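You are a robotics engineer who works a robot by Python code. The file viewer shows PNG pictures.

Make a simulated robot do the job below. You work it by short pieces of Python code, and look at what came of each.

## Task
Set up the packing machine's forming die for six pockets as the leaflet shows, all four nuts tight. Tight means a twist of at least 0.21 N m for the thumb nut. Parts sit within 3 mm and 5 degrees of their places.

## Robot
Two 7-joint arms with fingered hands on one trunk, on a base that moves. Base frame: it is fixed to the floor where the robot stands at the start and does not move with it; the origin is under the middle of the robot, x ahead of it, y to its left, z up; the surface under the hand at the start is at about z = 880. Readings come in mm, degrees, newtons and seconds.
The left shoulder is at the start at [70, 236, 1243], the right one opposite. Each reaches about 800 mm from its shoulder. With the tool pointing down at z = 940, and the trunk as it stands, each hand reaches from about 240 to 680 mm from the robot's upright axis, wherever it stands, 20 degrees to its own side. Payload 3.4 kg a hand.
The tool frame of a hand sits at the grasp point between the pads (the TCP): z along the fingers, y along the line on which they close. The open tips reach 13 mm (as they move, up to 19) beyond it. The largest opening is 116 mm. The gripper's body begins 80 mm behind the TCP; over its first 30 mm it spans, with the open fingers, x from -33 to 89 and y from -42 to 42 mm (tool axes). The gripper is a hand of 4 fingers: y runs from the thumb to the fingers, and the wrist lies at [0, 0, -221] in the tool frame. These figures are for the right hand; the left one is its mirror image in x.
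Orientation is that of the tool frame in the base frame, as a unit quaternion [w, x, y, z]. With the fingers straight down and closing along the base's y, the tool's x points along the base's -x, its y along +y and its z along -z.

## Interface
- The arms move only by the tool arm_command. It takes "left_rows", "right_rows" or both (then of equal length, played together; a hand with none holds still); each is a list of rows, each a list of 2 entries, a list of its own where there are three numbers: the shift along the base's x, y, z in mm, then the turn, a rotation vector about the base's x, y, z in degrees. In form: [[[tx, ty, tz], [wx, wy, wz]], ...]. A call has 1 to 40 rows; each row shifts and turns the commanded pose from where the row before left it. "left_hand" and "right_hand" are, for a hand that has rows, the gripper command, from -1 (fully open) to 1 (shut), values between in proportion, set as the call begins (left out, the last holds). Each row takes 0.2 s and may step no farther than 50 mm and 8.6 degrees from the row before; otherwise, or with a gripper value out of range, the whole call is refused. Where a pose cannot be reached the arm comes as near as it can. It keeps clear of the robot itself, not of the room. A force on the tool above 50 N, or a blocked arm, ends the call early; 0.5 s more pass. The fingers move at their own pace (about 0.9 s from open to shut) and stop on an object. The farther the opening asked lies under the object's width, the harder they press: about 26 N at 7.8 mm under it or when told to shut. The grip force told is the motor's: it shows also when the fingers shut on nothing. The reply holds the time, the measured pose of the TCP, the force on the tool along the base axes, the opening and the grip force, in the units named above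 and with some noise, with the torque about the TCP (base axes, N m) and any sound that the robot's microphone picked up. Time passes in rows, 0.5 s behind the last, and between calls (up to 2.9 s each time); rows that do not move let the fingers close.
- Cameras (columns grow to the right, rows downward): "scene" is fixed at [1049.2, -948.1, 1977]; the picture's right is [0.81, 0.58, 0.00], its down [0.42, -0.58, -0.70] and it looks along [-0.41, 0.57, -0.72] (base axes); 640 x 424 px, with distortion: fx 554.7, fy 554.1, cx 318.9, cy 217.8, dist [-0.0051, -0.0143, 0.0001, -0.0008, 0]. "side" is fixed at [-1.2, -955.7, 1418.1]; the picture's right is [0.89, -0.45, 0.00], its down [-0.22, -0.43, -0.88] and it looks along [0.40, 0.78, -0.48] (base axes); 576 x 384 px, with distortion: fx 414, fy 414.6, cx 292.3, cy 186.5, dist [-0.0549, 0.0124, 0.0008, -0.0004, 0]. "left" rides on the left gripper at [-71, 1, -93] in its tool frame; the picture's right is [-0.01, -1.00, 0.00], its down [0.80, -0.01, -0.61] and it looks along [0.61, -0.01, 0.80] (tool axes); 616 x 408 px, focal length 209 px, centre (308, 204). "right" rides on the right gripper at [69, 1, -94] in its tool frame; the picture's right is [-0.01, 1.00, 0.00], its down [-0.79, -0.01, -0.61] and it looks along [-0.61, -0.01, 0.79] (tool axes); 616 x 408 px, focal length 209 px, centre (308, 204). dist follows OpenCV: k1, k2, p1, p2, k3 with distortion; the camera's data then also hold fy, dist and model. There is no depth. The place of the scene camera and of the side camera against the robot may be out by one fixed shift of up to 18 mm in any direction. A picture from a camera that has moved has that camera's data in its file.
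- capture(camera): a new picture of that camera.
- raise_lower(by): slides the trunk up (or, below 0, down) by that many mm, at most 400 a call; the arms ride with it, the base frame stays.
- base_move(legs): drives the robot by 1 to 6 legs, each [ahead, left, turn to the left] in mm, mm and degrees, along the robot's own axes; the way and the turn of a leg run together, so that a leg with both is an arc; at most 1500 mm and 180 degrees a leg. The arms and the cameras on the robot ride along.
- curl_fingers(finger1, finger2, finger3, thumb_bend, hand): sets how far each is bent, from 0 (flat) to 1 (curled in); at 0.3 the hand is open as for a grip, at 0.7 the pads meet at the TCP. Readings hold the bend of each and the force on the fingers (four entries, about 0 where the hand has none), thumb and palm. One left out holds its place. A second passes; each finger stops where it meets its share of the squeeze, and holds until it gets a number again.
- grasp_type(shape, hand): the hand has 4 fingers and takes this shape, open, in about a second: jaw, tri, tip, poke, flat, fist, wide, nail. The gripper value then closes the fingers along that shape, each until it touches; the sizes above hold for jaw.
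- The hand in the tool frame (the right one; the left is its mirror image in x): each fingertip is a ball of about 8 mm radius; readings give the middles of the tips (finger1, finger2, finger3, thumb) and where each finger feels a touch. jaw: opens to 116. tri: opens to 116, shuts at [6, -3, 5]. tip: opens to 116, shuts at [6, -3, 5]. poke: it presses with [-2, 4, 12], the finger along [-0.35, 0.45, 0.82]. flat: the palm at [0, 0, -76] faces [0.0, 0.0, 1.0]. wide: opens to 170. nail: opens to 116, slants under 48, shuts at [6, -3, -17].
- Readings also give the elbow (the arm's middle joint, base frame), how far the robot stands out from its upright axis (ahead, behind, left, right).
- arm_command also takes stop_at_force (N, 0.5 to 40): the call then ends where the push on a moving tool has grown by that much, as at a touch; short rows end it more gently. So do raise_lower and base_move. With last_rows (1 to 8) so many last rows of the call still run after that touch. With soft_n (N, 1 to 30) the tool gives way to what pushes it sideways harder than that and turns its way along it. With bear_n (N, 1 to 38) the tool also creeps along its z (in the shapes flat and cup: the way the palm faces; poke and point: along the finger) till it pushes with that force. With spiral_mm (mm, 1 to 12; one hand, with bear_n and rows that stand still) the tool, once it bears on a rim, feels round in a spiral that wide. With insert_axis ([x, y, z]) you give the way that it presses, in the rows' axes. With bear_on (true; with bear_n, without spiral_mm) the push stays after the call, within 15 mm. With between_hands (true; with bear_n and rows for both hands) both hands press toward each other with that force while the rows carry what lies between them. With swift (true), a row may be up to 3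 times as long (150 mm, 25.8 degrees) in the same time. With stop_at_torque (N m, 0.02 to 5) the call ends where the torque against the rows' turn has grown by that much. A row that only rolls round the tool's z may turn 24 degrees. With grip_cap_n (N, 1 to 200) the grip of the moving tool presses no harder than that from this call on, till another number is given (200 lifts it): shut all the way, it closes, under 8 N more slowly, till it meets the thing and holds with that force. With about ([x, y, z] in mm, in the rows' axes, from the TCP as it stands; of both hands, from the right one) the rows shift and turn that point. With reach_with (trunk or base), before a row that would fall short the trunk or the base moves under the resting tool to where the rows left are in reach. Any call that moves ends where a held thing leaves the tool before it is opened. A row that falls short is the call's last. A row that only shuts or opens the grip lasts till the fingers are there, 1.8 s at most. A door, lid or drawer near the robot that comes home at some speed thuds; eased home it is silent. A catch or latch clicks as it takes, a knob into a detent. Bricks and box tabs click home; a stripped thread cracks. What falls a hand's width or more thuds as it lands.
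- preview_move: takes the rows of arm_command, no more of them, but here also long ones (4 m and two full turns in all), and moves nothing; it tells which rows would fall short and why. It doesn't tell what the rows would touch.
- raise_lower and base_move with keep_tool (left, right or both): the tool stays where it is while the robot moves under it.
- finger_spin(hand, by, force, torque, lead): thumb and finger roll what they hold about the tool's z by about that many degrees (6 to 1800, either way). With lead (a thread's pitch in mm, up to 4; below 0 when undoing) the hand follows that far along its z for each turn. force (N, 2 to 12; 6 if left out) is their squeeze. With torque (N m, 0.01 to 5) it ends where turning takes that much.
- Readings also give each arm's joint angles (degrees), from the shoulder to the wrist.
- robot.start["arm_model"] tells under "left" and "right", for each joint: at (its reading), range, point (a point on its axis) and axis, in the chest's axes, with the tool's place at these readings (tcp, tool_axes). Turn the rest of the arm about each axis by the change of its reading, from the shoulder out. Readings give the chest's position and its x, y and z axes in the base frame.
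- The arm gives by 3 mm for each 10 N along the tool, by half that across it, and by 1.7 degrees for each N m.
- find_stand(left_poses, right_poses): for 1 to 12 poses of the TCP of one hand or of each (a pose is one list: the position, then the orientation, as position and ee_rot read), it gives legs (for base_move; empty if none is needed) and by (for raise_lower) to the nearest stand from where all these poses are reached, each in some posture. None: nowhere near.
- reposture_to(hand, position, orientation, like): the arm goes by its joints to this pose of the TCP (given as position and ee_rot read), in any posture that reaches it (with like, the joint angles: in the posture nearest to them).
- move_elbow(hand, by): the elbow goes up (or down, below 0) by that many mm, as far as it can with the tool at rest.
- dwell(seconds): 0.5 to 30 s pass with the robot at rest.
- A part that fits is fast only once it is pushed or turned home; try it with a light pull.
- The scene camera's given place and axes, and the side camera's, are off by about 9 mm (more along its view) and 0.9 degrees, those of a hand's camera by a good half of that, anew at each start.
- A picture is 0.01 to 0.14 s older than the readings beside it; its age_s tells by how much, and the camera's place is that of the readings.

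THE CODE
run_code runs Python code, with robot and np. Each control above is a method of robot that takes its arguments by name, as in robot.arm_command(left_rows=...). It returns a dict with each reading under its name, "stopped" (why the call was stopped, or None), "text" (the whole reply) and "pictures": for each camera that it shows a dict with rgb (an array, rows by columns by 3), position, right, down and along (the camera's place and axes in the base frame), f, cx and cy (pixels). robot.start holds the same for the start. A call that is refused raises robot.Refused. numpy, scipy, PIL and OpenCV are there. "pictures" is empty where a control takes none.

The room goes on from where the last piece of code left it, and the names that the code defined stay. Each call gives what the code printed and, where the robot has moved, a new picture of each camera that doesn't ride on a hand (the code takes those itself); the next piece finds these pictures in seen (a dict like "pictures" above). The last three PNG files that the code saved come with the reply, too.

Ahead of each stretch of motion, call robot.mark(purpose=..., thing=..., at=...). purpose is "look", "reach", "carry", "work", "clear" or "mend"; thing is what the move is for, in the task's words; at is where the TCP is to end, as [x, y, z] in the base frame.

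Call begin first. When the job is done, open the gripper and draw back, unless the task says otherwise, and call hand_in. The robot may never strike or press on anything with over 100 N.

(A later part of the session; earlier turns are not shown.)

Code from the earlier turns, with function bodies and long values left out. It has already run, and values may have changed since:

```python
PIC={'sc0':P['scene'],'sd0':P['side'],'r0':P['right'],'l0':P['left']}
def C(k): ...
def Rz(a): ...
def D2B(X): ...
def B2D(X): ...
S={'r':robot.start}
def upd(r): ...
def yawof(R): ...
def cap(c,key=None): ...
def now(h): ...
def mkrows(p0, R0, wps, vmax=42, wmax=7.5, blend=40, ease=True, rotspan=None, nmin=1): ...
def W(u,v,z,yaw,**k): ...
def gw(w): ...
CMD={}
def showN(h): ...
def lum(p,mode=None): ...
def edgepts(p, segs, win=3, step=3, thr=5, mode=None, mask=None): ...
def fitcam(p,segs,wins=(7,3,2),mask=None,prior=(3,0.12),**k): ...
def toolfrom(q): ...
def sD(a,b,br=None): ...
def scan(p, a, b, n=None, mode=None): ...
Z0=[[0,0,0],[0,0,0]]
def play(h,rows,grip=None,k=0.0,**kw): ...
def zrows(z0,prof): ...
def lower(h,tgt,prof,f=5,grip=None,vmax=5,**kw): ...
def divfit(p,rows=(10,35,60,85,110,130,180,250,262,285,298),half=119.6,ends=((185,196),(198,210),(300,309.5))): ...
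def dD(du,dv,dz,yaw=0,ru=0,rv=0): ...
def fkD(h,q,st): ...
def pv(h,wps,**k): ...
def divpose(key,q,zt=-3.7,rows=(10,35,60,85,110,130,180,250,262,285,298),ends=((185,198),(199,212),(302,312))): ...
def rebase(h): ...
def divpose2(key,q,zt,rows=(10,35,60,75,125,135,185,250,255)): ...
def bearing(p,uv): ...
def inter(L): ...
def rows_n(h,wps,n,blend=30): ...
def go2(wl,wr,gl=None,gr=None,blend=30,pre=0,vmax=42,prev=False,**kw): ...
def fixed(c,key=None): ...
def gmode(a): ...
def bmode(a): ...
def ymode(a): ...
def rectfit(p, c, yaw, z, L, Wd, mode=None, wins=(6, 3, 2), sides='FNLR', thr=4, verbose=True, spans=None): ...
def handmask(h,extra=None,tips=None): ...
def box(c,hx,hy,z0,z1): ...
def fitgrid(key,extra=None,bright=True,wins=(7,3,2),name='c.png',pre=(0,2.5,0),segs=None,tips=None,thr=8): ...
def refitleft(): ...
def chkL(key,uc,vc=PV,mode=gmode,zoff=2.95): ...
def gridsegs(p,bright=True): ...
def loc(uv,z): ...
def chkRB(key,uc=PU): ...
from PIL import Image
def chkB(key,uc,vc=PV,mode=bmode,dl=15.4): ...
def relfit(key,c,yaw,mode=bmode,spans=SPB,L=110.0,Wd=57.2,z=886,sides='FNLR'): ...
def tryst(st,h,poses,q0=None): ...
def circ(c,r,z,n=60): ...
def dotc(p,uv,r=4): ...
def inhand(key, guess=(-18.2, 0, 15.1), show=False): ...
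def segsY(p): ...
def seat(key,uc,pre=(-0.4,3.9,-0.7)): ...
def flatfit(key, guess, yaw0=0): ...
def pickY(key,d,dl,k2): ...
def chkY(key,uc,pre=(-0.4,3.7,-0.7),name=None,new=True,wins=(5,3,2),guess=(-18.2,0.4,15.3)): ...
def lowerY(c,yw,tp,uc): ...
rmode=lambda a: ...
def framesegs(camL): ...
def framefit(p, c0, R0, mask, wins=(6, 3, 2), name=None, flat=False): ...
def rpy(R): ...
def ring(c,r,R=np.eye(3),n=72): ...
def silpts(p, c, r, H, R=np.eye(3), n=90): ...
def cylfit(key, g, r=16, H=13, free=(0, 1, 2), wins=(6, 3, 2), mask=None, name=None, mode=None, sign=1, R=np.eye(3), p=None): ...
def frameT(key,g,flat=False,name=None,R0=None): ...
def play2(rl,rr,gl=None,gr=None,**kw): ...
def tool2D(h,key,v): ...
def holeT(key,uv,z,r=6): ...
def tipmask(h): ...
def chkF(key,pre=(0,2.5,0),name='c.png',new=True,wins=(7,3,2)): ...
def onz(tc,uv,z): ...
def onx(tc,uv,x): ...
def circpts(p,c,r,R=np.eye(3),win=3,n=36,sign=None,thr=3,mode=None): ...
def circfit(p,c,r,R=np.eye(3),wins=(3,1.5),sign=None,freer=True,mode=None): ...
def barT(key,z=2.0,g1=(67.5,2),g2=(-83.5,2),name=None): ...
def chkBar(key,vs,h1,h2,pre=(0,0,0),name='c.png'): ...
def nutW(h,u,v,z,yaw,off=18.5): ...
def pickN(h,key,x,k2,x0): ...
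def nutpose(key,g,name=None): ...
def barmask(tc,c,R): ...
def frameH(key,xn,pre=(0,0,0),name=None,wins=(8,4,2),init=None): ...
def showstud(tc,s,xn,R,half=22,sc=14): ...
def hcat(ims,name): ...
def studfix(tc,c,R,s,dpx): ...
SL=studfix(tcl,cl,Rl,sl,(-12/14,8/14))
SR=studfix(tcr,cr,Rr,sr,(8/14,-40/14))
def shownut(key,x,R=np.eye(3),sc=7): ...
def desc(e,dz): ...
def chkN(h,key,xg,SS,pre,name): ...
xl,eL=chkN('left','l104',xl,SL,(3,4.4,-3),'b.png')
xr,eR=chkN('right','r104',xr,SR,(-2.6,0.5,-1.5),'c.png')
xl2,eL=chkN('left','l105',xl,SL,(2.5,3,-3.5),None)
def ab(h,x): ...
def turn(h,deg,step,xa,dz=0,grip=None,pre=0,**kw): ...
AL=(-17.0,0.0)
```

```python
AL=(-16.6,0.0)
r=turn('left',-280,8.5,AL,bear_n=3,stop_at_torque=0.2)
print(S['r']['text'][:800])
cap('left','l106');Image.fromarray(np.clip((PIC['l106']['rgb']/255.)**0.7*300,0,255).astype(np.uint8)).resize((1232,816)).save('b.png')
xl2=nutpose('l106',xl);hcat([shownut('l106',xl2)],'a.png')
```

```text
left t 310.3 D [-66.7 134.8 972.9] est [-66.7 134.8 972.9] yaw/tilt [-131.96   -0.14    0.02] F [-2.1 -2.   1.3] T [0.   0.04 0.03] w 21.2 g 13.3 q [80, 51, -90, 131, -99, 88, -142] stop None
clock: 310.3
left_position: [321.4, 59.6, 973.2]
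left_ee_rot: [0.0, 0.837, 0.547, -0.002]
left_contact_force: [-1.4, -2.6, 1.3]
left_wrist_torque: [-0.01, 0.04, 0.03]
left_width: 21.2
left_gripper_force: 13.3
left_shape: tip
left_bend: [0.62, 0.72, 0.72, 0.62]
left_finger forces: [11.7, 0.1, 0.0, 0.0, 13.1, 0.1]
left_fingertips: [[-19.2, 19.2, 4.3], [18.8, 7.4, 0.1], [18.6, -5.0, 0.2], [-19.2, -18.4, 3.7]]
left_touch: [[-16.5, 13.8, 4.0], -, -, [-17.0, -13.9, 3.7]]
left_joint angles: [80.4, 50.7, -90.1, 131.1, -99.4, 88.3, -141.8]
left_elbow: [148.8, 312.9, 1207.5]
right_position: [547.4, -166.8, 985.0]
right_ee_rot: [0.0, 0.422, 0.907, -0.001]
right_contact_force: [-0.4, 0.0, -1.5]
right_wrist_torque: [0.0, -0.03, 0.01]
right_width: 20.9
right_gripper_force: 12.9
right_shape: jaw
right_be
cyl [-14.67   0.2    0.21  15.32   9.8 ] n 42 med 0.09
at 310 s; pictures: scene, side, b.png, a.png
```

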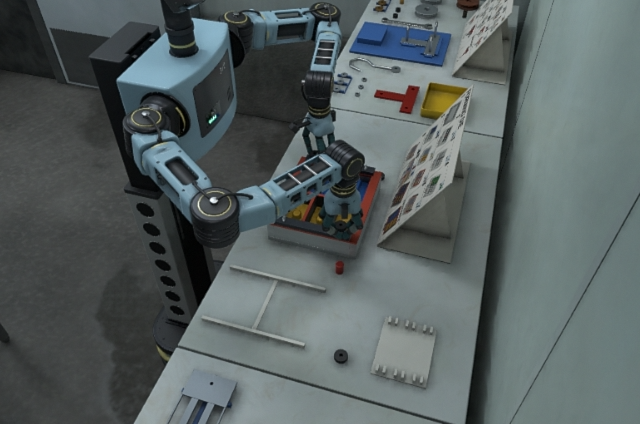

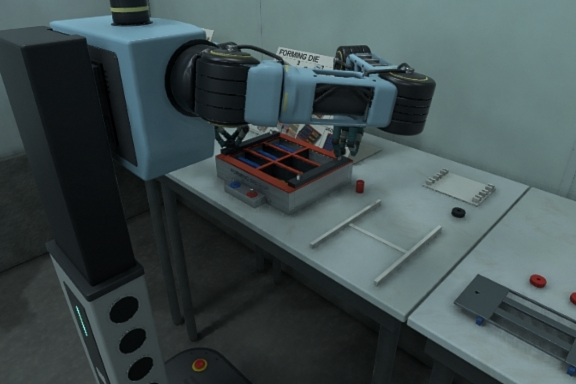

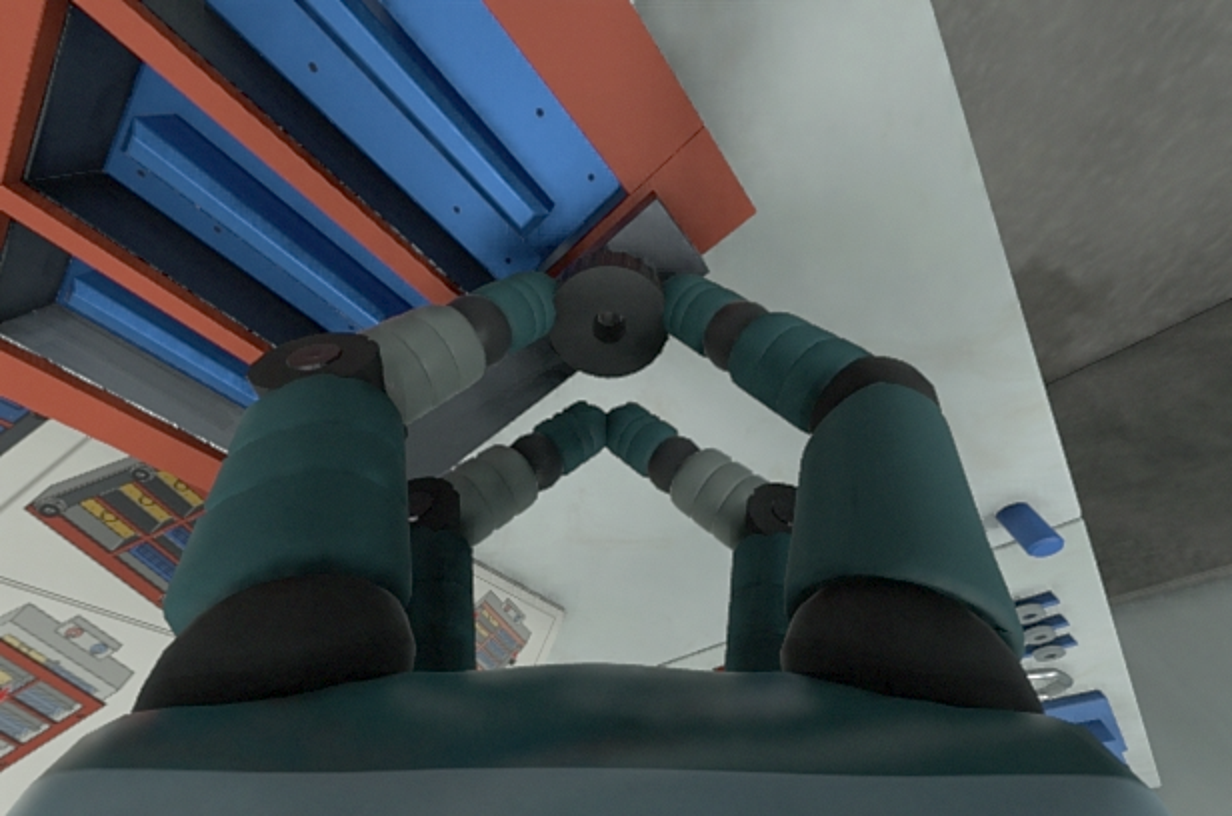

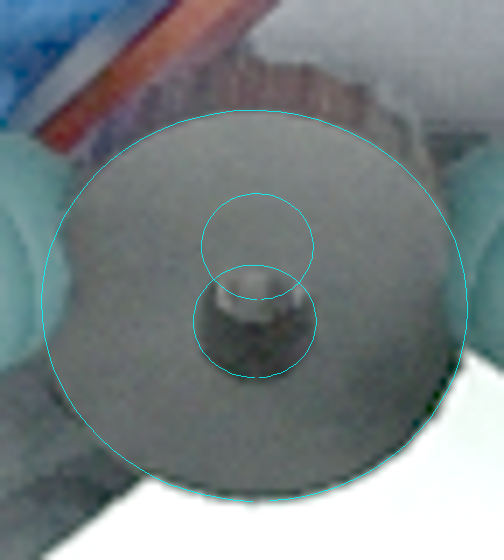

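```python
robot.mark(purpose='carry',thing='thumb nut onto the far right stud',at=D2B([83,-146,975]).round(0).tolist())
play('right',[dD(1.0,0.5,-1.5),dD(0,0,-1.5)]+[dD(0,0,-1.0)]*9,stop_at_force=2.5)
xr2,eR=chkN('right','r107',xr,SR,(-1.8,0,-2.5),None);hcat([shownut('r107',xr2)],'a.png');print(S['r']['right_finger forces'],S['r']['right_touch'])
```

```text
right t 313.1 D [  81.4 -147.2  972.2] est [  81.7 -144.6  972.2] yaw/tilt [-68.31  -0.06  -0.15] F [ 0.3 -0.2 -0.7] T [ 0.02 -0.01  0.  ] w 20.8 g 12.8 q [80, 40, -84, 97, -98, 90, -144] stop stopped in row 11 (right hand): the force on the tool changed by as much as was asked; the commanded pose now lies on the row's line, as far along as the tool got
    stopped in row 11 (right hand) the force on the tool changed by as much as was asked; the commanded pose now lies on the row's line, as far along as the tool got
cyl [19.18  0.9   0.25 15.32  9.8 ] n 49 med 0.14
n 155 rms 0.26
n 159 rms 0.27
tool by frame [  81.45 -145.8   971.57] reading [  81.4 -147.2  972.2]
right stud-nut [ 0.01 -0.02 -7.68] gap -5.5
[13.4, 0.1, 0.0, 0.1, 12.8, 0.1] [[17.7, 15.2, 4.6], None, None, [19.8, -12.8, 4.5]]
at 313 s; pictures: scene, side, a.png
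```

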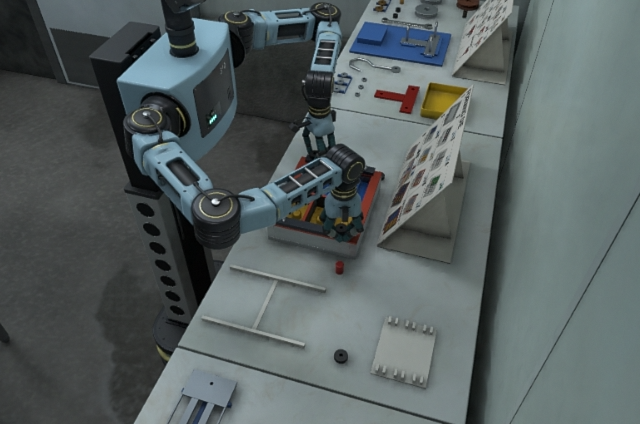

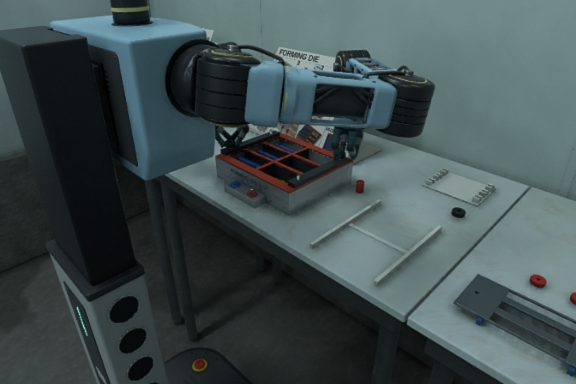

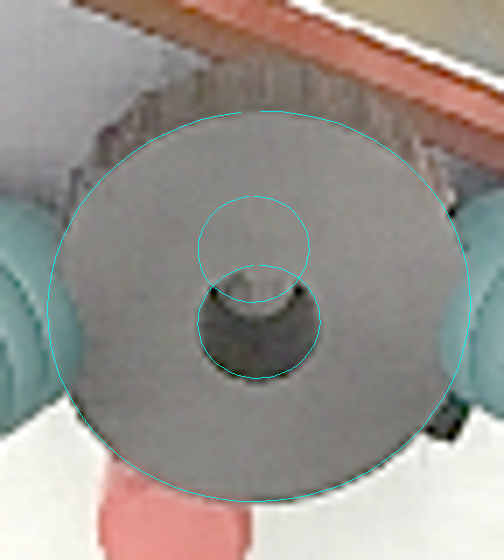

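```python
def arc(h,deg,n,x0,x1=None,dz=0,pre=2,dz0=0,ease=True,sh=(0,0)):
    # turn about the vertical axis through tool point x0; it ends at tool point x1
    R=now(h)[1];r0=R@np.array([x0[0],x0[1],0]);r0[2]=0;r1=r0 if x1 is None else R@np.array([x1[0],x1[1],0]);r1[2]=0
    w=np.ones(n)
    if ease: w[0]=w[-1]=0.5
    f=np.cumsum(w)/w.sum();s=R@np.array([sh[0],sh[1],0])
    rows=[[[round(s[0],3) if i==0 else 0,round(s[1],3) if i==0 else 0,round(dz0/pre,3)],[0,0,0]] for i in range(pre)];P0=np.zeros(3);t0=0
    for t in f:
        b=min(1,t*3);P=r0-Rz(deg*t)@(r0+(r1-r0)*b)+np.array([0,0,dz*t])
        rows.append([(P-P0).round(3).tolist(),[0,0,round(deg*(t-t0),3)]]);P0,t0=P,t
    return rows
def tq(h,x):
    r=S['r'];R=now(h)[1];F=np.array(r.get(h+'_mean force',r[h+'_contact_force']));T=np.array(r[h+'_wrist_torque']);return round(float(T[2]-np.cross(R@np.array([x[0],x[1],0])/1000,F)[2]),3)
def both(rl,rr,gl,gr,**kw):
    r=play2(rl,rr,gl=gl,gr=gr,**kw)
    for h in('left','right'): rebase(h)
    return r
robot.mark(purpose='work',thing='near left and far right thumb nuts, screw them down',at=D2B([83,-146,966]).round(0).tolist())
AL=(-19.0,0.0);AR=(18.8,1.0)
both(arc('left',280,19,(-15.5,0.2),AL,dz=1.2),arc('right',-280,19,AR,dz=-1.2,dz0=-0.8),gw(42),None,swift=True,stop_at_torque=0.2)
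cap('left','l108');cap('right','r108')
xl=cylfit('l108',(-18.2,0,1),r=15.32,H=9.8,free=(0,1,2),mask=tipmask('left'),sign=None,wins=(5,2.5,1.5))[:3];xr=nutpose('r108',xr)
print(tq('right',AR),S['r']['right_touch'],S['r']['right_finger forces'])
hcat([shownut('l108',xl),shownut('r108',xr)],'a.png')
```

```text
left t 318.7 D [-62.  116.8 975.6] est [-60.8 113.1 974.1] yaw/tilt [147.96  -0.27  -0.07] F [0. 0. 0.] T [-0.02  0.05  0.  ] w 42.4 g 0.0 q [66, 44, -75, 128, -105, 99, 138] stop None
right t 318.7 D [  94.4 -125.1  971.7] est [  94.3 -124.   970.2] yaw/tilt [11.58 -0.04  0.12] F [-1.6  2.   1.6] T [-0.01  0.04  0.01] w 20.6 g 13.1 q [68, 32, -69, 92, -108, 99, 133] stop None
cyl [-17.76  -0.4    2.03  15.32   9.8 ] n 44 med 0.2
cyl [19.24  0.72 -0.11 15.32  9.8 ] n 55 med 0.16
0.051 [[18.4, 14.6, 5.6], None, None, [18.6, -12.9, 3.6]] [14.2, 0.0, 0.0, 0.1, 12.3, 0.0]
at 319 s; pictures: scene, side, a.png
```

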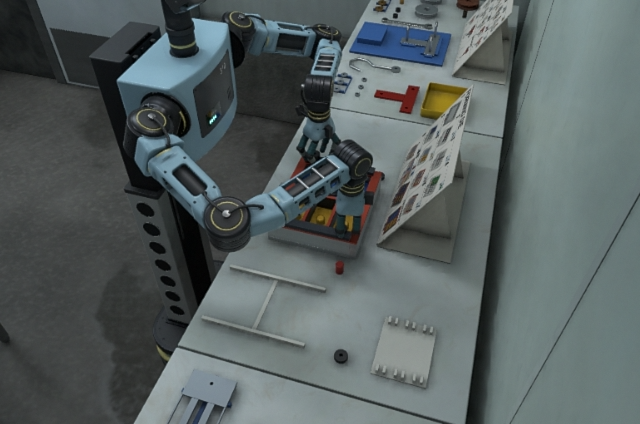

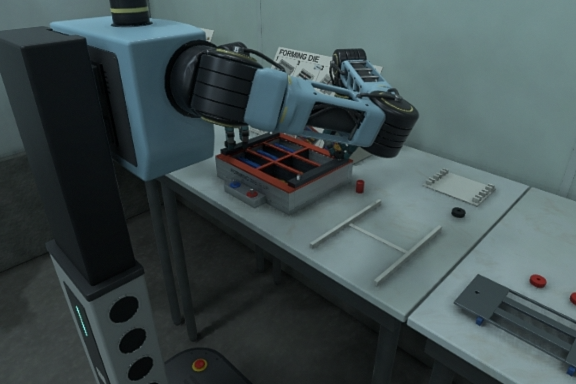

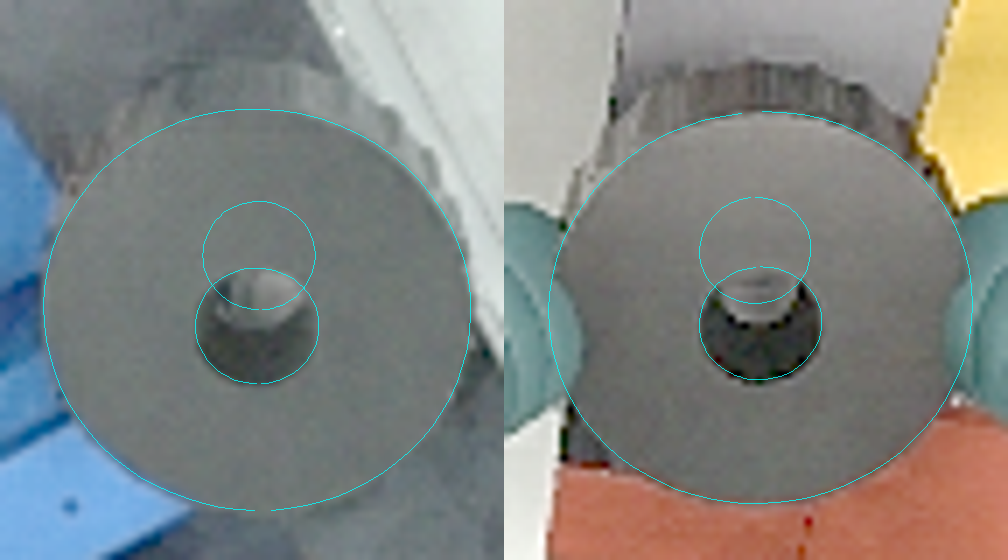

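```python
X0={'left':-18.3,'right':19.1};OFX={'left':-0.7,'right':-0.2}
NX={'left':xl,'right':xr};OPEN={'left':True,'right':False};cnt=[109]
def look(h):
    cnt[0]+=1;k=h[0]+str(cnt[0]);cap(h,k)
    NX[h]=cylfit(k,(X0[h],NX[h][1]*0.5,1),r=15.32,H=9.8,free=(0,1,2),mask=tipmask(h),sign=None,wins=(5,2.5,1.5))[:3];return k
def axis(h): return (NX[h][0]+OFX[h],NX[h][1]+0.2)
def rowsF(h,deg=280,n=19,pitch=1.6):
    x=NX[h];return arc(h,-deg,n,(X0[h]+OFX[h],0.2),dz=-pitch*deg/360,pre=3,dz0=-(x[2]-1.0) if abs(x[2]-1)>0.5 else 0,sh=(x[0]-X0[h],x[1]))
def rowsB(h,deg=280,n=19):
    x=NX[h];return arc(h,deg,n,axis(h),(X0[h]+OFX[h],0.2),dz=1.0-x[2]-0.3*max(S['r'][h+'_contact_force'][2],0),pre=3)
def alt(hf,degF=280,degB=280,n=19,cap_=10,thr=0.15,**kw):
    hb='left' if hf=='right' else 'right';R={hf:rowsF(hf,degF,n),hb:rowsB(hb,degB,n)};G={hf:gw(8),hb:gw(41)}
    r=both(R['left'],R['right'],G['left'],G['right'],swift=True,stop_at_torque=thr,grip_cap_n=cap_,**kw)
    ks=[look(h) for h in('left','right')];print(hf,'torque',tq(hf,axis(hf)),r[hf+'_finger forces']);return ks,r
ims=[]
for hf in('left','right'):
    ks,r=alt(hf);ims+=[shownut(ks[0],NX['left'],sc=5),shownut(ks[1],NX['right'],sc=5)]
    if r['stopped']: break
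hcat(ims,'a.png')
```

```text
left t 324.6 D [-63.2 136.4 972.2] est [-65.  141.  973.4] yaw/tilt [-132.1    -0.42   -0.26] F [-1.2  1.8  1.8] T [-0.01  0.08 -0.04] w 20.3 g 10.6 q [81, 51, -90, 130, -99, 88, -143] stop None
right t 324.6 D [  83.5 -145.2  971.3] est [  82.3 -145.7  972.4] yaw/tilt [-68.02  -0.25  -0.05] F [ 0.1 -0.6 -0.7] T [0.01 0.01 0.03] w 40.4 g 0.0 q [80, 39, -85, 96, -98, 90, -145] stop None
cyl [-18.55  -0.12   0.62  15.32   9.8 ] n 38 med 0.11
cyl [17.97 -0.04 -0.57 15.32  9.8 ] n 74 med 0.18
left torque 0.0 [8.8, 0.1, 0.0, 0.1, 11.4, 0.0]
left t 329.5 D [-62.2 116.1 972.9] est [-59.9 112.2 972. ] yaw/tilt [148.05  -0.06   0.16] F [-1.  -0.2  0.5] T [0.01 0.01 0.04] w 40.6 g 0.1 q [64, 44, -74, 128, -106, 99, 138] stop None
right t 329.5 D [  93.9 -126.   970.4] est [  95.5 -124.9  971.6] yaw/tilt [11.94  0.03  0.18] F [1.7 2.  0.3] T [ 0.04 -0.    0.03] w 19.9 g 9.9 q [68, 33, -70, 92, -108, 98, 133] stop None
cyl [-18.49  -0.24   0.38  15.32   9.8 ] n 40 med 0.21
cyl [19.4   0.92 -0.31 15.32  9.8 ] n 56 med 0.18
right torque 0.063 [10.9, 0.0, 0.1, 0.1, 9.0, 0.0]
at 330 s; pictures: scene, side, a.png
```

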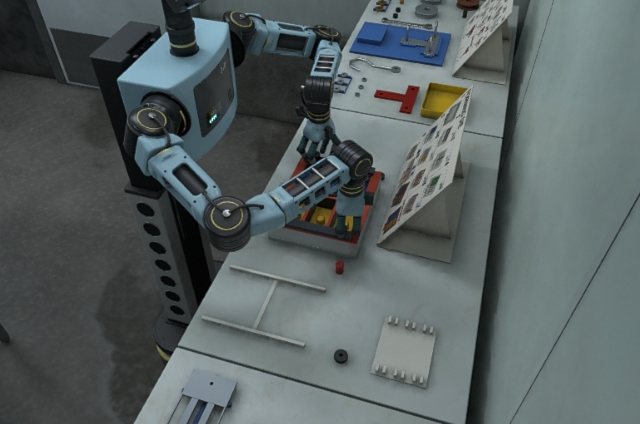

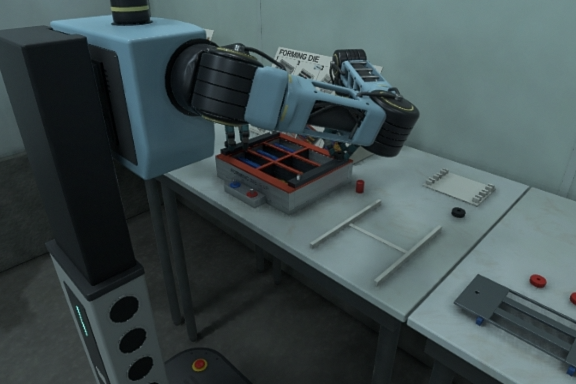

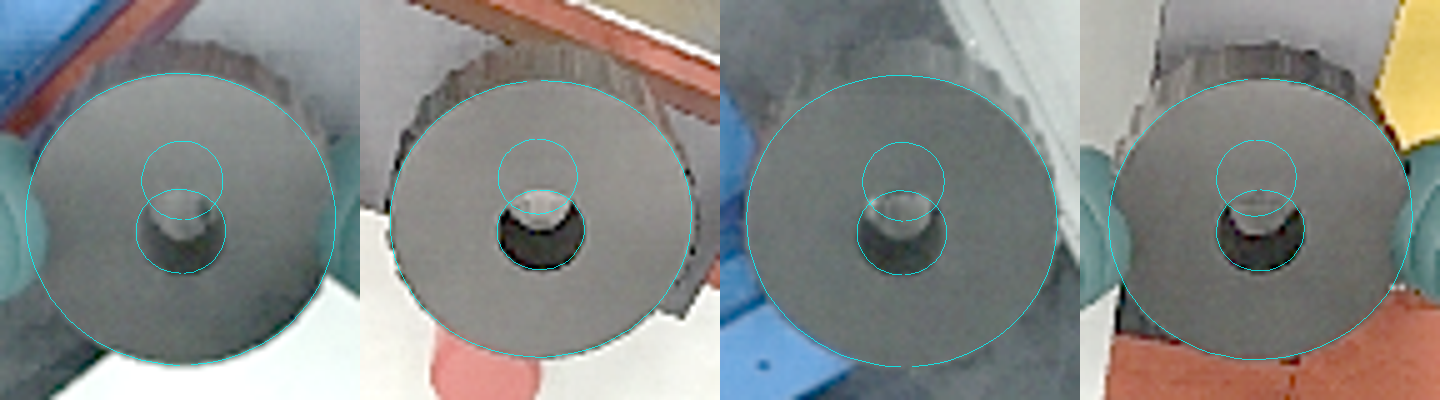

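```python
ims=[]
for hf in('left','right','left','right'):
    ks,r=alt(hf);ims+=[shownut(ks[0 if hf=='left' else 1],NX[hf],sc=5)]
    if r['stopped'] or abs(tq(hf,axis(hf)))>0.11: break
hcat(ims,'a.png')
```

```text
left t 335.4 D [-64.4 136.4 969.9] est [-65.9 140.6 972.3] yaw/tilt [-131.95   -0.16    0.07] F [-1.8  1.4  1.4] T [-0.05  0.01  0.03] w 18.2 g 9.7 q [80, 51, -90, 131, -99, 89, -142] stop None
right t 335.4 D [  82.7 -145.7  972.6] est [  81.8 -146.5  971.7] yaw/tilt [-68.19   0.17  -0.18] F [ 0.3 -0.2 -0.6] T [ 0.   -0.03  0.01] w 39.6 g 0.0 q [80, 40, -85, 97, -98, 90, -144] stop None
cyl [-18.38   0.7    0.18  15.32   9.8 ] n 41 med 0.09
cyl [18.14  0.6   2.07 15.32  9.8 ] n 75 med 0.17
left torque 0.075 [10.5, 0.0, 0.1, 0.0, 12.2, 0.1]
left t 340.5 D [-61.9 115.7 971.2] est [-60.3 111.7 970.3] yaw/tilt [147.89  -0.16  -0.14] F [-0.1 -0.2  0.6] T [0.01 0.04 0.02] w 40.6 g 0.0 q [64, 44, -74, 128, -106, 99, 138] stop None
right t 340.5 D [  93.6 -125.6  971.1] est [  95.4 -125.1  970.3] yaw/tilt [11.69  0.16 -0.16] F [-0.3 -1.   3.1] T [0.02 0.06 0.01] w 19.5 g 9.9 q [68, 33, -70, 92, -108, 98, 134] stop None
cyl [-19.6   -0.07  -0.34  15.32   9.8 ] n 40 med 0.17
cyl [19.48  0.91  0.26 15.32  9.8 ] n 53 med 0.2
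right torque -0.007 [10.5, 0.1, 0.0, 0.0, 10.6, 0.1]
left t 345.5 D [-64.1 137.8 969.9] est [-66.5 140.6 971.3] yaw/tilt [-131.84   -0.42    0.01] F [0.7 0.5 1.6] T [-0.03 -0.    0.02] w 20.2 g 9.5 q [80, 51, -90, 130, -100, 88, -143] stop None
right t 345.5 D [  83.3 -145.9  970.8] est [  81.3 -146.1  970.9] yaw/tilt [-68.34  -0.3   -0.08] F [-0.2  0.2 -0.2] T [ 0.   -0.02 -0.02] w 41.3 g 0.0 q [79, 40, -85, 96, -98, 90, -145] stop None
cyl [-18.84   0.44  -0.18  15.32   9.8 ] n 39 med 0.1
cyl [18.54 -0.03 -0.26 15.32  9.8 ] n 74 med 0.18
left torque 0.016 [11.2, 0.0, 0.1, 0.0, 9.7, 0.0]
left t 351.5 D [-62.6 115.6 969.2] est [-60.4 113.  970.6] yaw/tilt [148.08   0.01   0.03] F [ 0.6 -0.2  1.7] T [ 0.01 -0.04  0.02] w 41.3 g 0.1 q [64, 44, -75, 128, -107, 99, 138] stop None
right t 351.5 D [  93.9 -126.1  970. ] est [  95.2 -125.1  970.8] yaw/tilt [11.74  0.03  0.14] F [-0.9 -1.2 -0.6] T [ 0.03 -0.04  0.04] w 19.4 g 10.0 q [69, 33, -70, 92, -108, 98, 134] stop None
cyl [-18.83  -0.92  -0.63  15.32   9.8 ] n 39 med 0.19
cyl [19.35  1.04 -0.43 15.32  9.8 ] n 51 med 0.22
right torque 0.02 [9.9, 0.1, 0.0, 0.0, 10.4, 0.0]
at 352 s; pictures: scene, side, a.png
```

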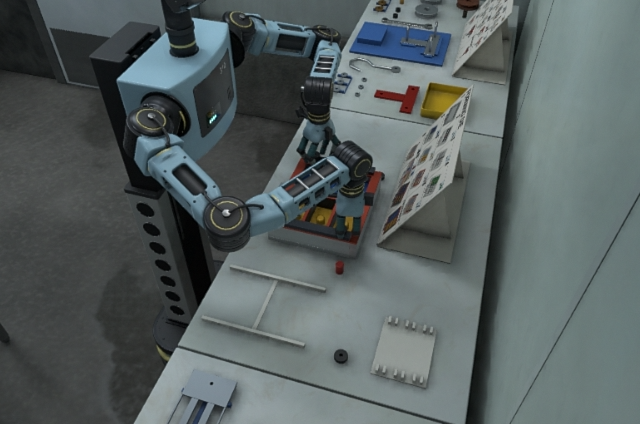

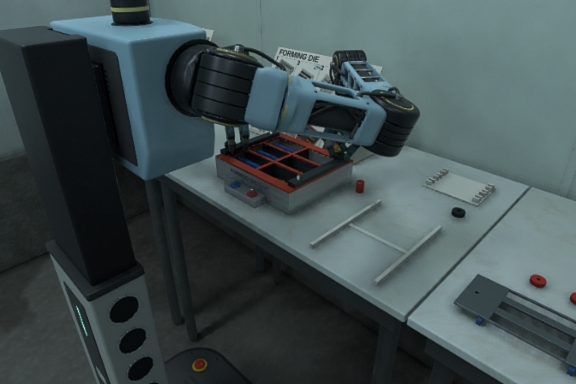

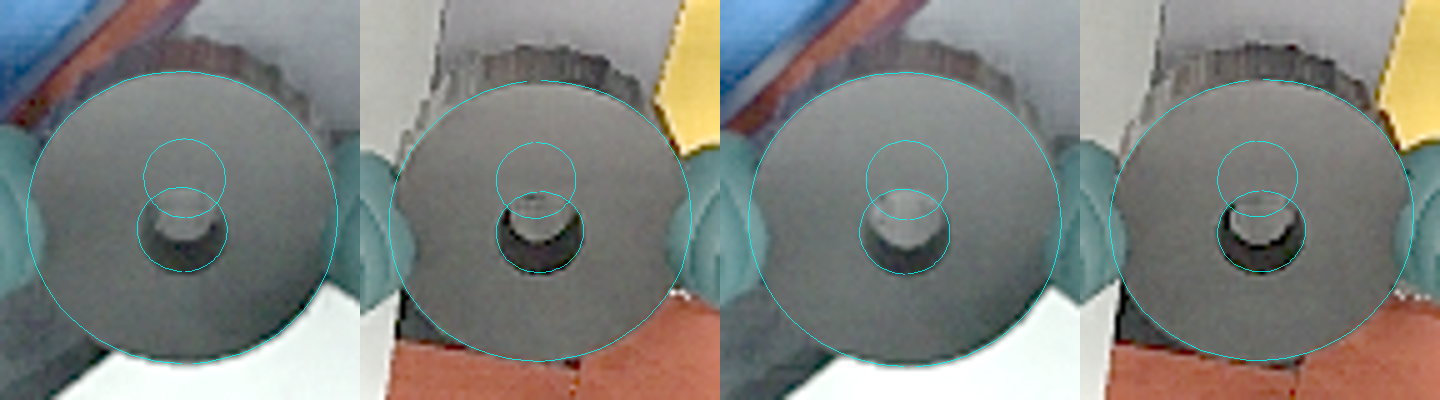

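```python
def rowsF(h,deg=280,n=19,pitch=1.25):
    x=NX[h];return arc(h,-deg,n,(X0[h]+OFX[h],0.2),dz=-pitch*deg/360,pre=3,dz0=np.clip(1.4-x[2],-1,1.2)*0.8,sh=((x[0]-X0[h])*0.8,x[1]*0.8))
def rowsB(h,deg=280,n=19):
    x=NX[h];return arc(h,deg,n,axis(h),(X0[h]+OFX[h],0.2),dz=np.clip(1.0-x[2],-1,1.5)*0.8+0.3*max(S['r'][h+'_contact_force'][2],0),pre=3)
ims=[]
for hf in('left','right','left','right'):
    ks,r=alt(hf,n=25);ims+=[shownut(ks[0 if hf=='left' else 1],NX[hf],sc=5)]
    if r['stopped'] or abs(tq(hf,axis(hf)))>0.11: break
hcat(ims,'a.png')
```

```text
left t 358.6 D [-63.8 137.  971.5] est [-66.3 140.6 969.2] yaw/tilt [-132.13   -0.29    0.18] F [ 1.9  1.  -3.1] T [ 0.06 -0.06  0.03] w 19.7 g 9.6 q [80, 51, -90, 131, -99, 89, -142] stop None
right t 358.6 D [  82.7 -145.5  969.8] est [  81.7 -146.4  971.2] yaw/tilt [-68.13  -0.13  -0.42] F [-0.1 -0.1 -0.8] T [-0.    0.02  0.02] w 41.0 g 0.1 q [79, 39, -84, 97, -99, 90, -144] stop None
cyl [-18.37   0.66   1.68  15.32   9.8 ] n 38 med 0.11
cyl [18.28 -0.83  0.65 15.32  9.8 ] n 76 med 0.18
left torque 0.014 [9.3, 0.0, 0.0, 0.0, 9.5, 0.1]
left t 365.9 D [-63.1 115.9 970.8] est [-59.7 112.4 970.9] yaw/tilt [147.97  -0.3    0.12] F [-0.1 -0.1  0.3] T [0.03 0.01 0.  ] w 41.1 g 0.0 q [64, 43, -74, 128, -106, 99, 138] stop None
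right t 365.9 D [  93.9 -126.9  969.9] est [  94.  -125.   969.4] yaw/tilt [11.74 -0.05 -0.06] F [ 1.4 -0.  -0.4] T [ 0.   -0.02  0.03] w 22.3 g 4.3 q [69, 33, -71, 92, -108, 98, 134] stop None
cyl [-18.71  -0.64   2.08  15.32   9.8 ] n 39 med 0.19
cyl [18.64  0.27  1.02 15.32  9.8 ] n 49 med 0.14
right torque 0.025 [4.2, 0.0, 0.0, 0.0, 3.6, 0.0]
left t 370.7 D [-92.  129.2 969.7] est [-92.  129.2 969.7] yaw/tilt [-8.2   0.02  0.  ] F [ 0.9 -0.4  0.5] T [-0.01 -0.06  0.06] w 21.0 g 9.9 q [73, 50, -86, 137, -104, 92, -13] stop stopped in row 18 (left hand): the torque grew by the amount asked; the commanded pose is now the measured one
    stopped in row 18 (left hand) the torque grew by the amount asked; the commanded pose is now the measured one
right t 370.7 D [  57.5 -125.8  969.7] est [  57.5 -125.8  969.7] yaw/tilt [168.61  -0.3   -0.16] F [ 0.3 -0.3  0.2] T [0.03 0.01 0.01] w 41.4 g 0.2 q [75, 38, -80, 102, -102, 93, -16] stop stopped in row 18 (left hand): the torque grew by the amount asked; the commanded pose is now the measured one
    stopped in row 18 (left hand) the torque grew by the amount asked; the commanded pose is now the measured one
cyl [-18.65   0.21   0.82  15.32   9.8 ] n 35 med 0.22
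cyl [19.2   0.26  1.06 15.32  9.8 ] n 75 med 0.15
left torque 0.066 [10.4, 0.0, 0.0, 0.0, 11.0, 0.0]
at 371 s; pictures: scene, side, a.png
```

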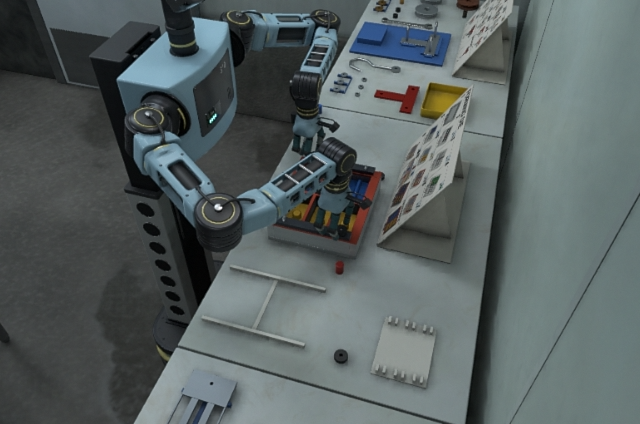

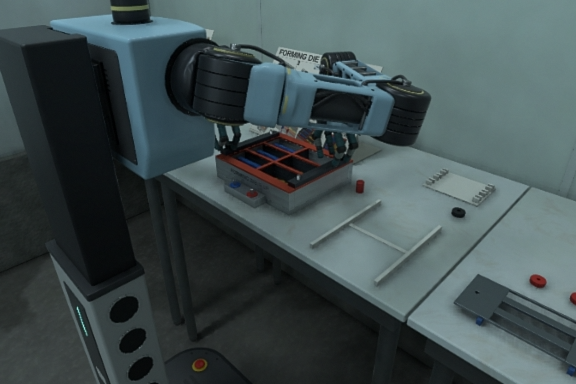

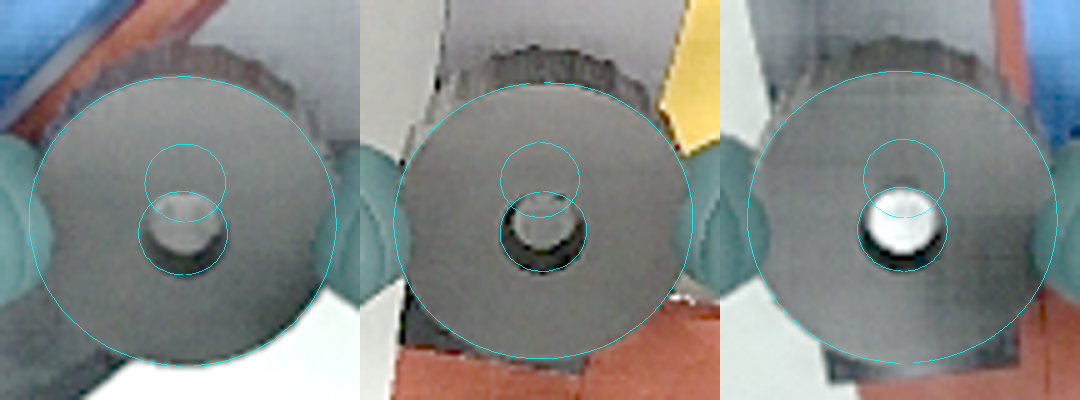

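```python
A=[]
for i in range(6):
    c=robot.capture(camera='left');A.append([c.get('left_wrist_torque'),c.get('left_contact_force'),c.get('clock')])
print(list(c.keys()));print(A)
Image.fromarray(np.clip((c['pictures']['left']['rgb']/255.)**0.7*300,0,255).astype(np.uint8)).resize((1232,816)).save('b.png')
```

```text
['stopped', 'text', 'taken', 'pictures']
[[None, None, None], [None, None, None], [None, None, None], [None, None, None], [None, None, None], [None, None, None]]
at 371 s; pictures: b.png
```

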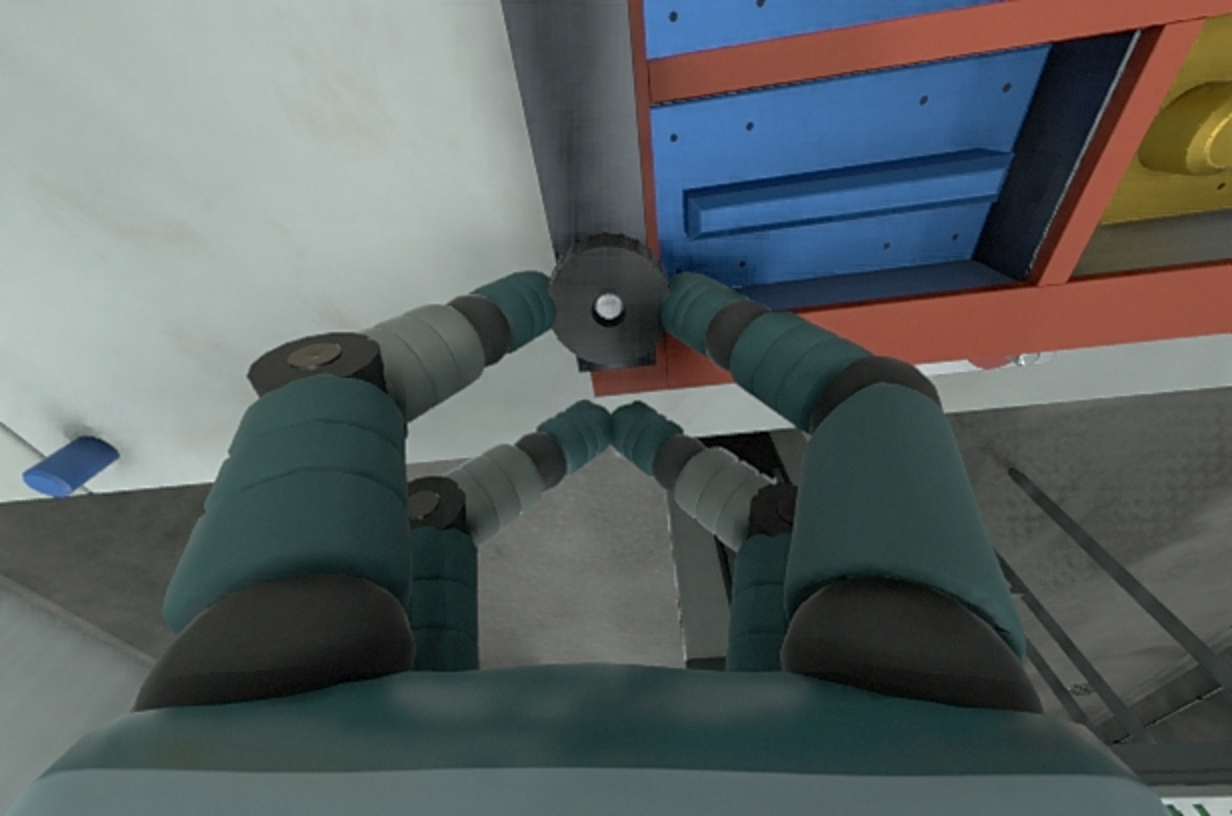

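```python
robot.mark(purpose='work',thing='near left thumb nut, tighten',at=D2B([-90,135,969]).round(0).tolist())
y0=yawof(now('left')[1])[0]
r=play('left',arc('left',-90,36,axis('left'),dz=-0.2,pre=2,ease=False),grip=gw(4),grip_cap_n=22,stop_at_torque=0.22)
rebase('left');print('turned',yawof(now('left')[1])[0]-y0,'torque',tq('left',axis('left')),r['left_finger forces']);print(r['text'][-400:])
k=look('left');hcat([shownut('l%d'%(cnt[0]-2),NX['left']),shownut(k,NX['left'])],'a.png')
```

```text
left t 375.4 D [-88.9 135.9 969.1] est [-88.  136.3 968.1] yaw/tilt [-31.39   0.03   0.08] F [-0.  -1.   0.4] T [0.01 0.01 0.2 ] w 20.8 g 21.8 q [74, 52, -86, 136, -103, 91, -37] stop stopped in row 14 (left hand): the torque grew by the amount asked; the commanded pose is now the measured one
    stopped in row 14 (left hand) the torque grew by the amount asked; the commanded pose is now the measured one
turned -23.189116090210604 torque 0.218 [22.5, 0.0, 0.1, 0.0, 24.0, 0.1]
out the tool's z of: [130.0, -210.0]
trunk travel left (down, up): [-750.0, 190.0]
robot x, y, heading: [37.9, -177.9, 18.6]
stands out: [559.0, 263.0, 495.0, 450.0]
chest position: [42.7, -175.7, 1242.6]
chest axes: [[0.948, 0.3181, -0.0025], [-0.3181, 0.948, 0.0], [0.0023, 0.0008, 1.0]]
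stopped in row 14 (left hand): the torque grew by the amount asked; the commanded pose is now the measured one
cyl [-18.61   0.2    0.78  15.32   9.8 ] n 44 med 0.12
at 375 s; pictures: scene, side, a.png
```

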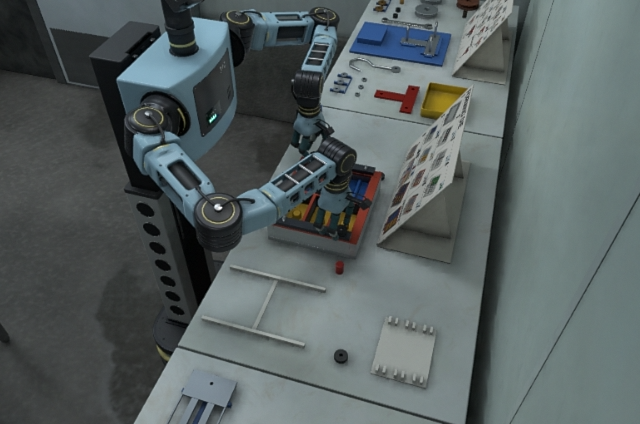

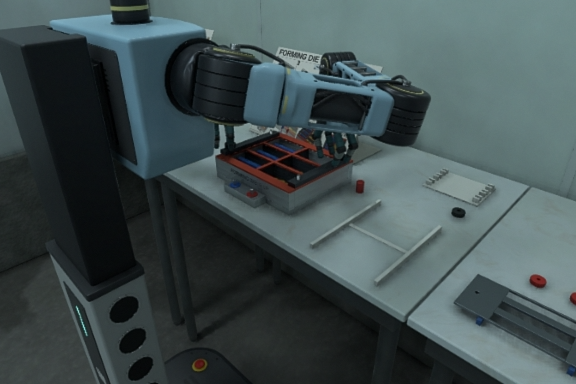

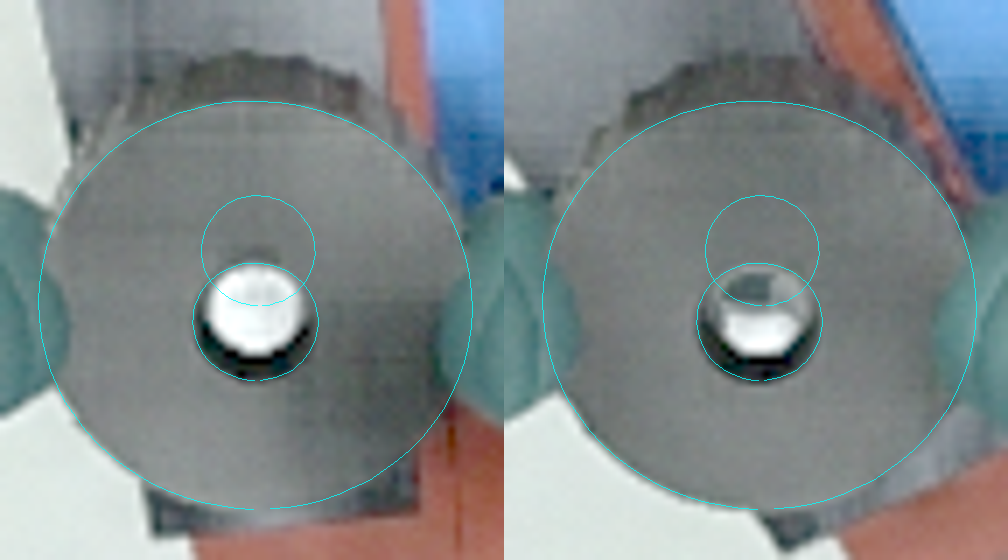

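```python
y0=yawof(now('left')[1])[0]
r=play('left',arc('left',-12,5,axis('left'),pre=0,ease=False)+[Z0,Z0],stop_at_torque=0.24)
rebase('left');print('turned',yawof(now('left')[1])[0]-y0,'torque',tq('left',axis('left')),r['left_finger forces'],[ (k,r[k]) for k in r if 'mean' in k or 'sound' in k or 'heard' in k])
k2=look('left');hcat([shownut(k,NX['left']),shownut(k2,NX['left'])],'a.png')
```

```text
left t 378.8 D [-85.8 138.  970.6] est [-86.5 139.2 969.1] yaw/tilt [-43.16   0.25   0.1 ] F [-0.2 -0.1 -0.1] T [0.01 0.05 0.35] w 20.0 g 22.3 q [75, 52, -86, 136, -103, 91, -50] stop None
turned -11.76883020021501 torque 0.354 [24.3, 0.0, 0.0, 0.1, 24.1, 0.1] [('left_mean force', [-0.18, -0.13, -0.13]), ('right_mean force', [-0.03, 0.12, 0.08])]
cyl [-18.78   0.12   1.14  15.32   9.8 ] n 42 med 0.12
at 379 s; pictures: scene, side, a.png
```

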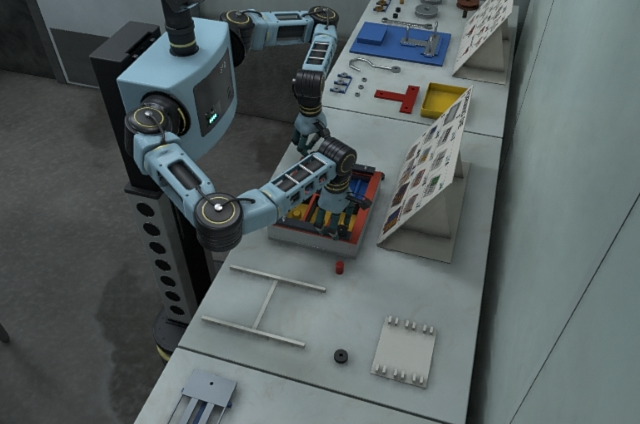

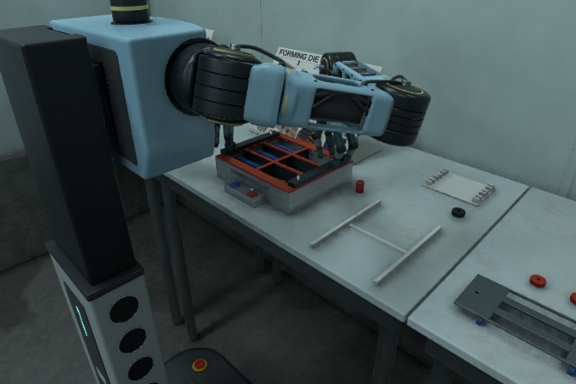

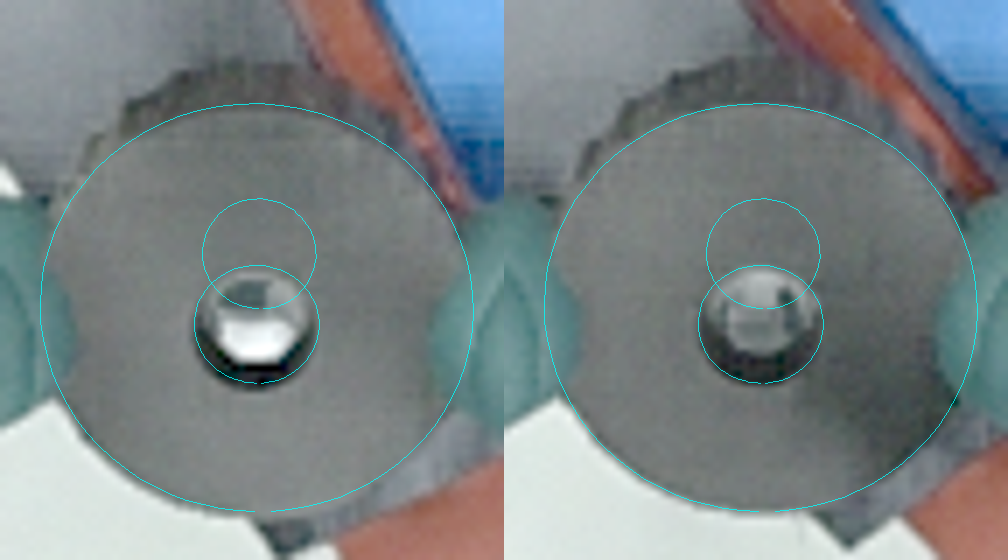

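```python
TQ={'NL':0.354}
def rowsW(h,wps,blend=22,vmax=42,wmax=8.2): return mkrows(*CMD[h],wps,vmax,wmax,blend)
def pad(rl,rr):
    n=max(len(rl),len(rr));return rl+[Z0]*(n-len(rl)),rr+[Z0]*(n-len(rr))
def okprev(rl,rr):
    rl,rr=pad(rl,rr);t=robot.preview_move(left_rows=rl,right_rows=rr)['text']
    if 'every row is in reach' not in t: raise RuntimeError(t)
t=nutW('left',106.3,184.2,893,-75,18.3);print(t)
robot.mark(purpose='reach',thing='third thumb nut (right hand winds back on its nut)',at=D2B(t[:3]).round(0).tolist())
pl=B2D(CMD['left'][0])
rl=[Z0,Z0]+rowsW('left',[W(pl[0],pl[1],1000,-43.2),W(t[0]-10,t[1],995,-73),W(t[0],t[1],960,-75),W(t[0],t[1],923,-75)])
rr=arc('right',123,17,axis('right'),(18.9,0.2),pre=0)
okprev(rl,rr);both(rl,rr,gw(42),None)
cap('left','l130');Image.fromarray(np.clip((PIC['l130']['rgb']/255.)**0.7*300,0,255).astype(np.uint8)).resize((1232,816)).save('b.png')
xl=cylfit('l130',(-18.3,0,29.5),r=15.32,H=9.8,free=(0,1,2),name='a.png',wins=(10,4,2),mask=tipmask('left'));k=look('right')
```

```text
(np.float64(101.56361147462387), np.float64(201.87644262108995), 893, -75)
left t 382.8 D [ 98.9 203.9 922.8] est [101.6 201.9 923. ] yaw/tilt [-75.51  -0.1    0.21] F [0.1 0.2 0.3] T [ 0.02 -0.02 -0.01] w 42.3 g 0.0 q [74, 44, -85, 91, -102, 84, -118] stop None
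right t 382.8 D [  81.8 -145.8  970.5] est [  82.6 -147.9  969.7] yaw/tilt [-68.73   0.17  -0.31] F [ 0.7 -0.5 -0.6] T [ 0.01 -0.   -0.03] w 41.4 g 0.1 q [79, 40, -85, 97, -99, 89, -144] stop None
cyl [-24.26   2.35  29.47  15.32   9.8 ] n 90 med 0.18
cyl [19.06  0.16  1.41 15.32  9.8 ] n 76 med 0.22
at 383 s; pictures: scene, side, b.png, a.png
```

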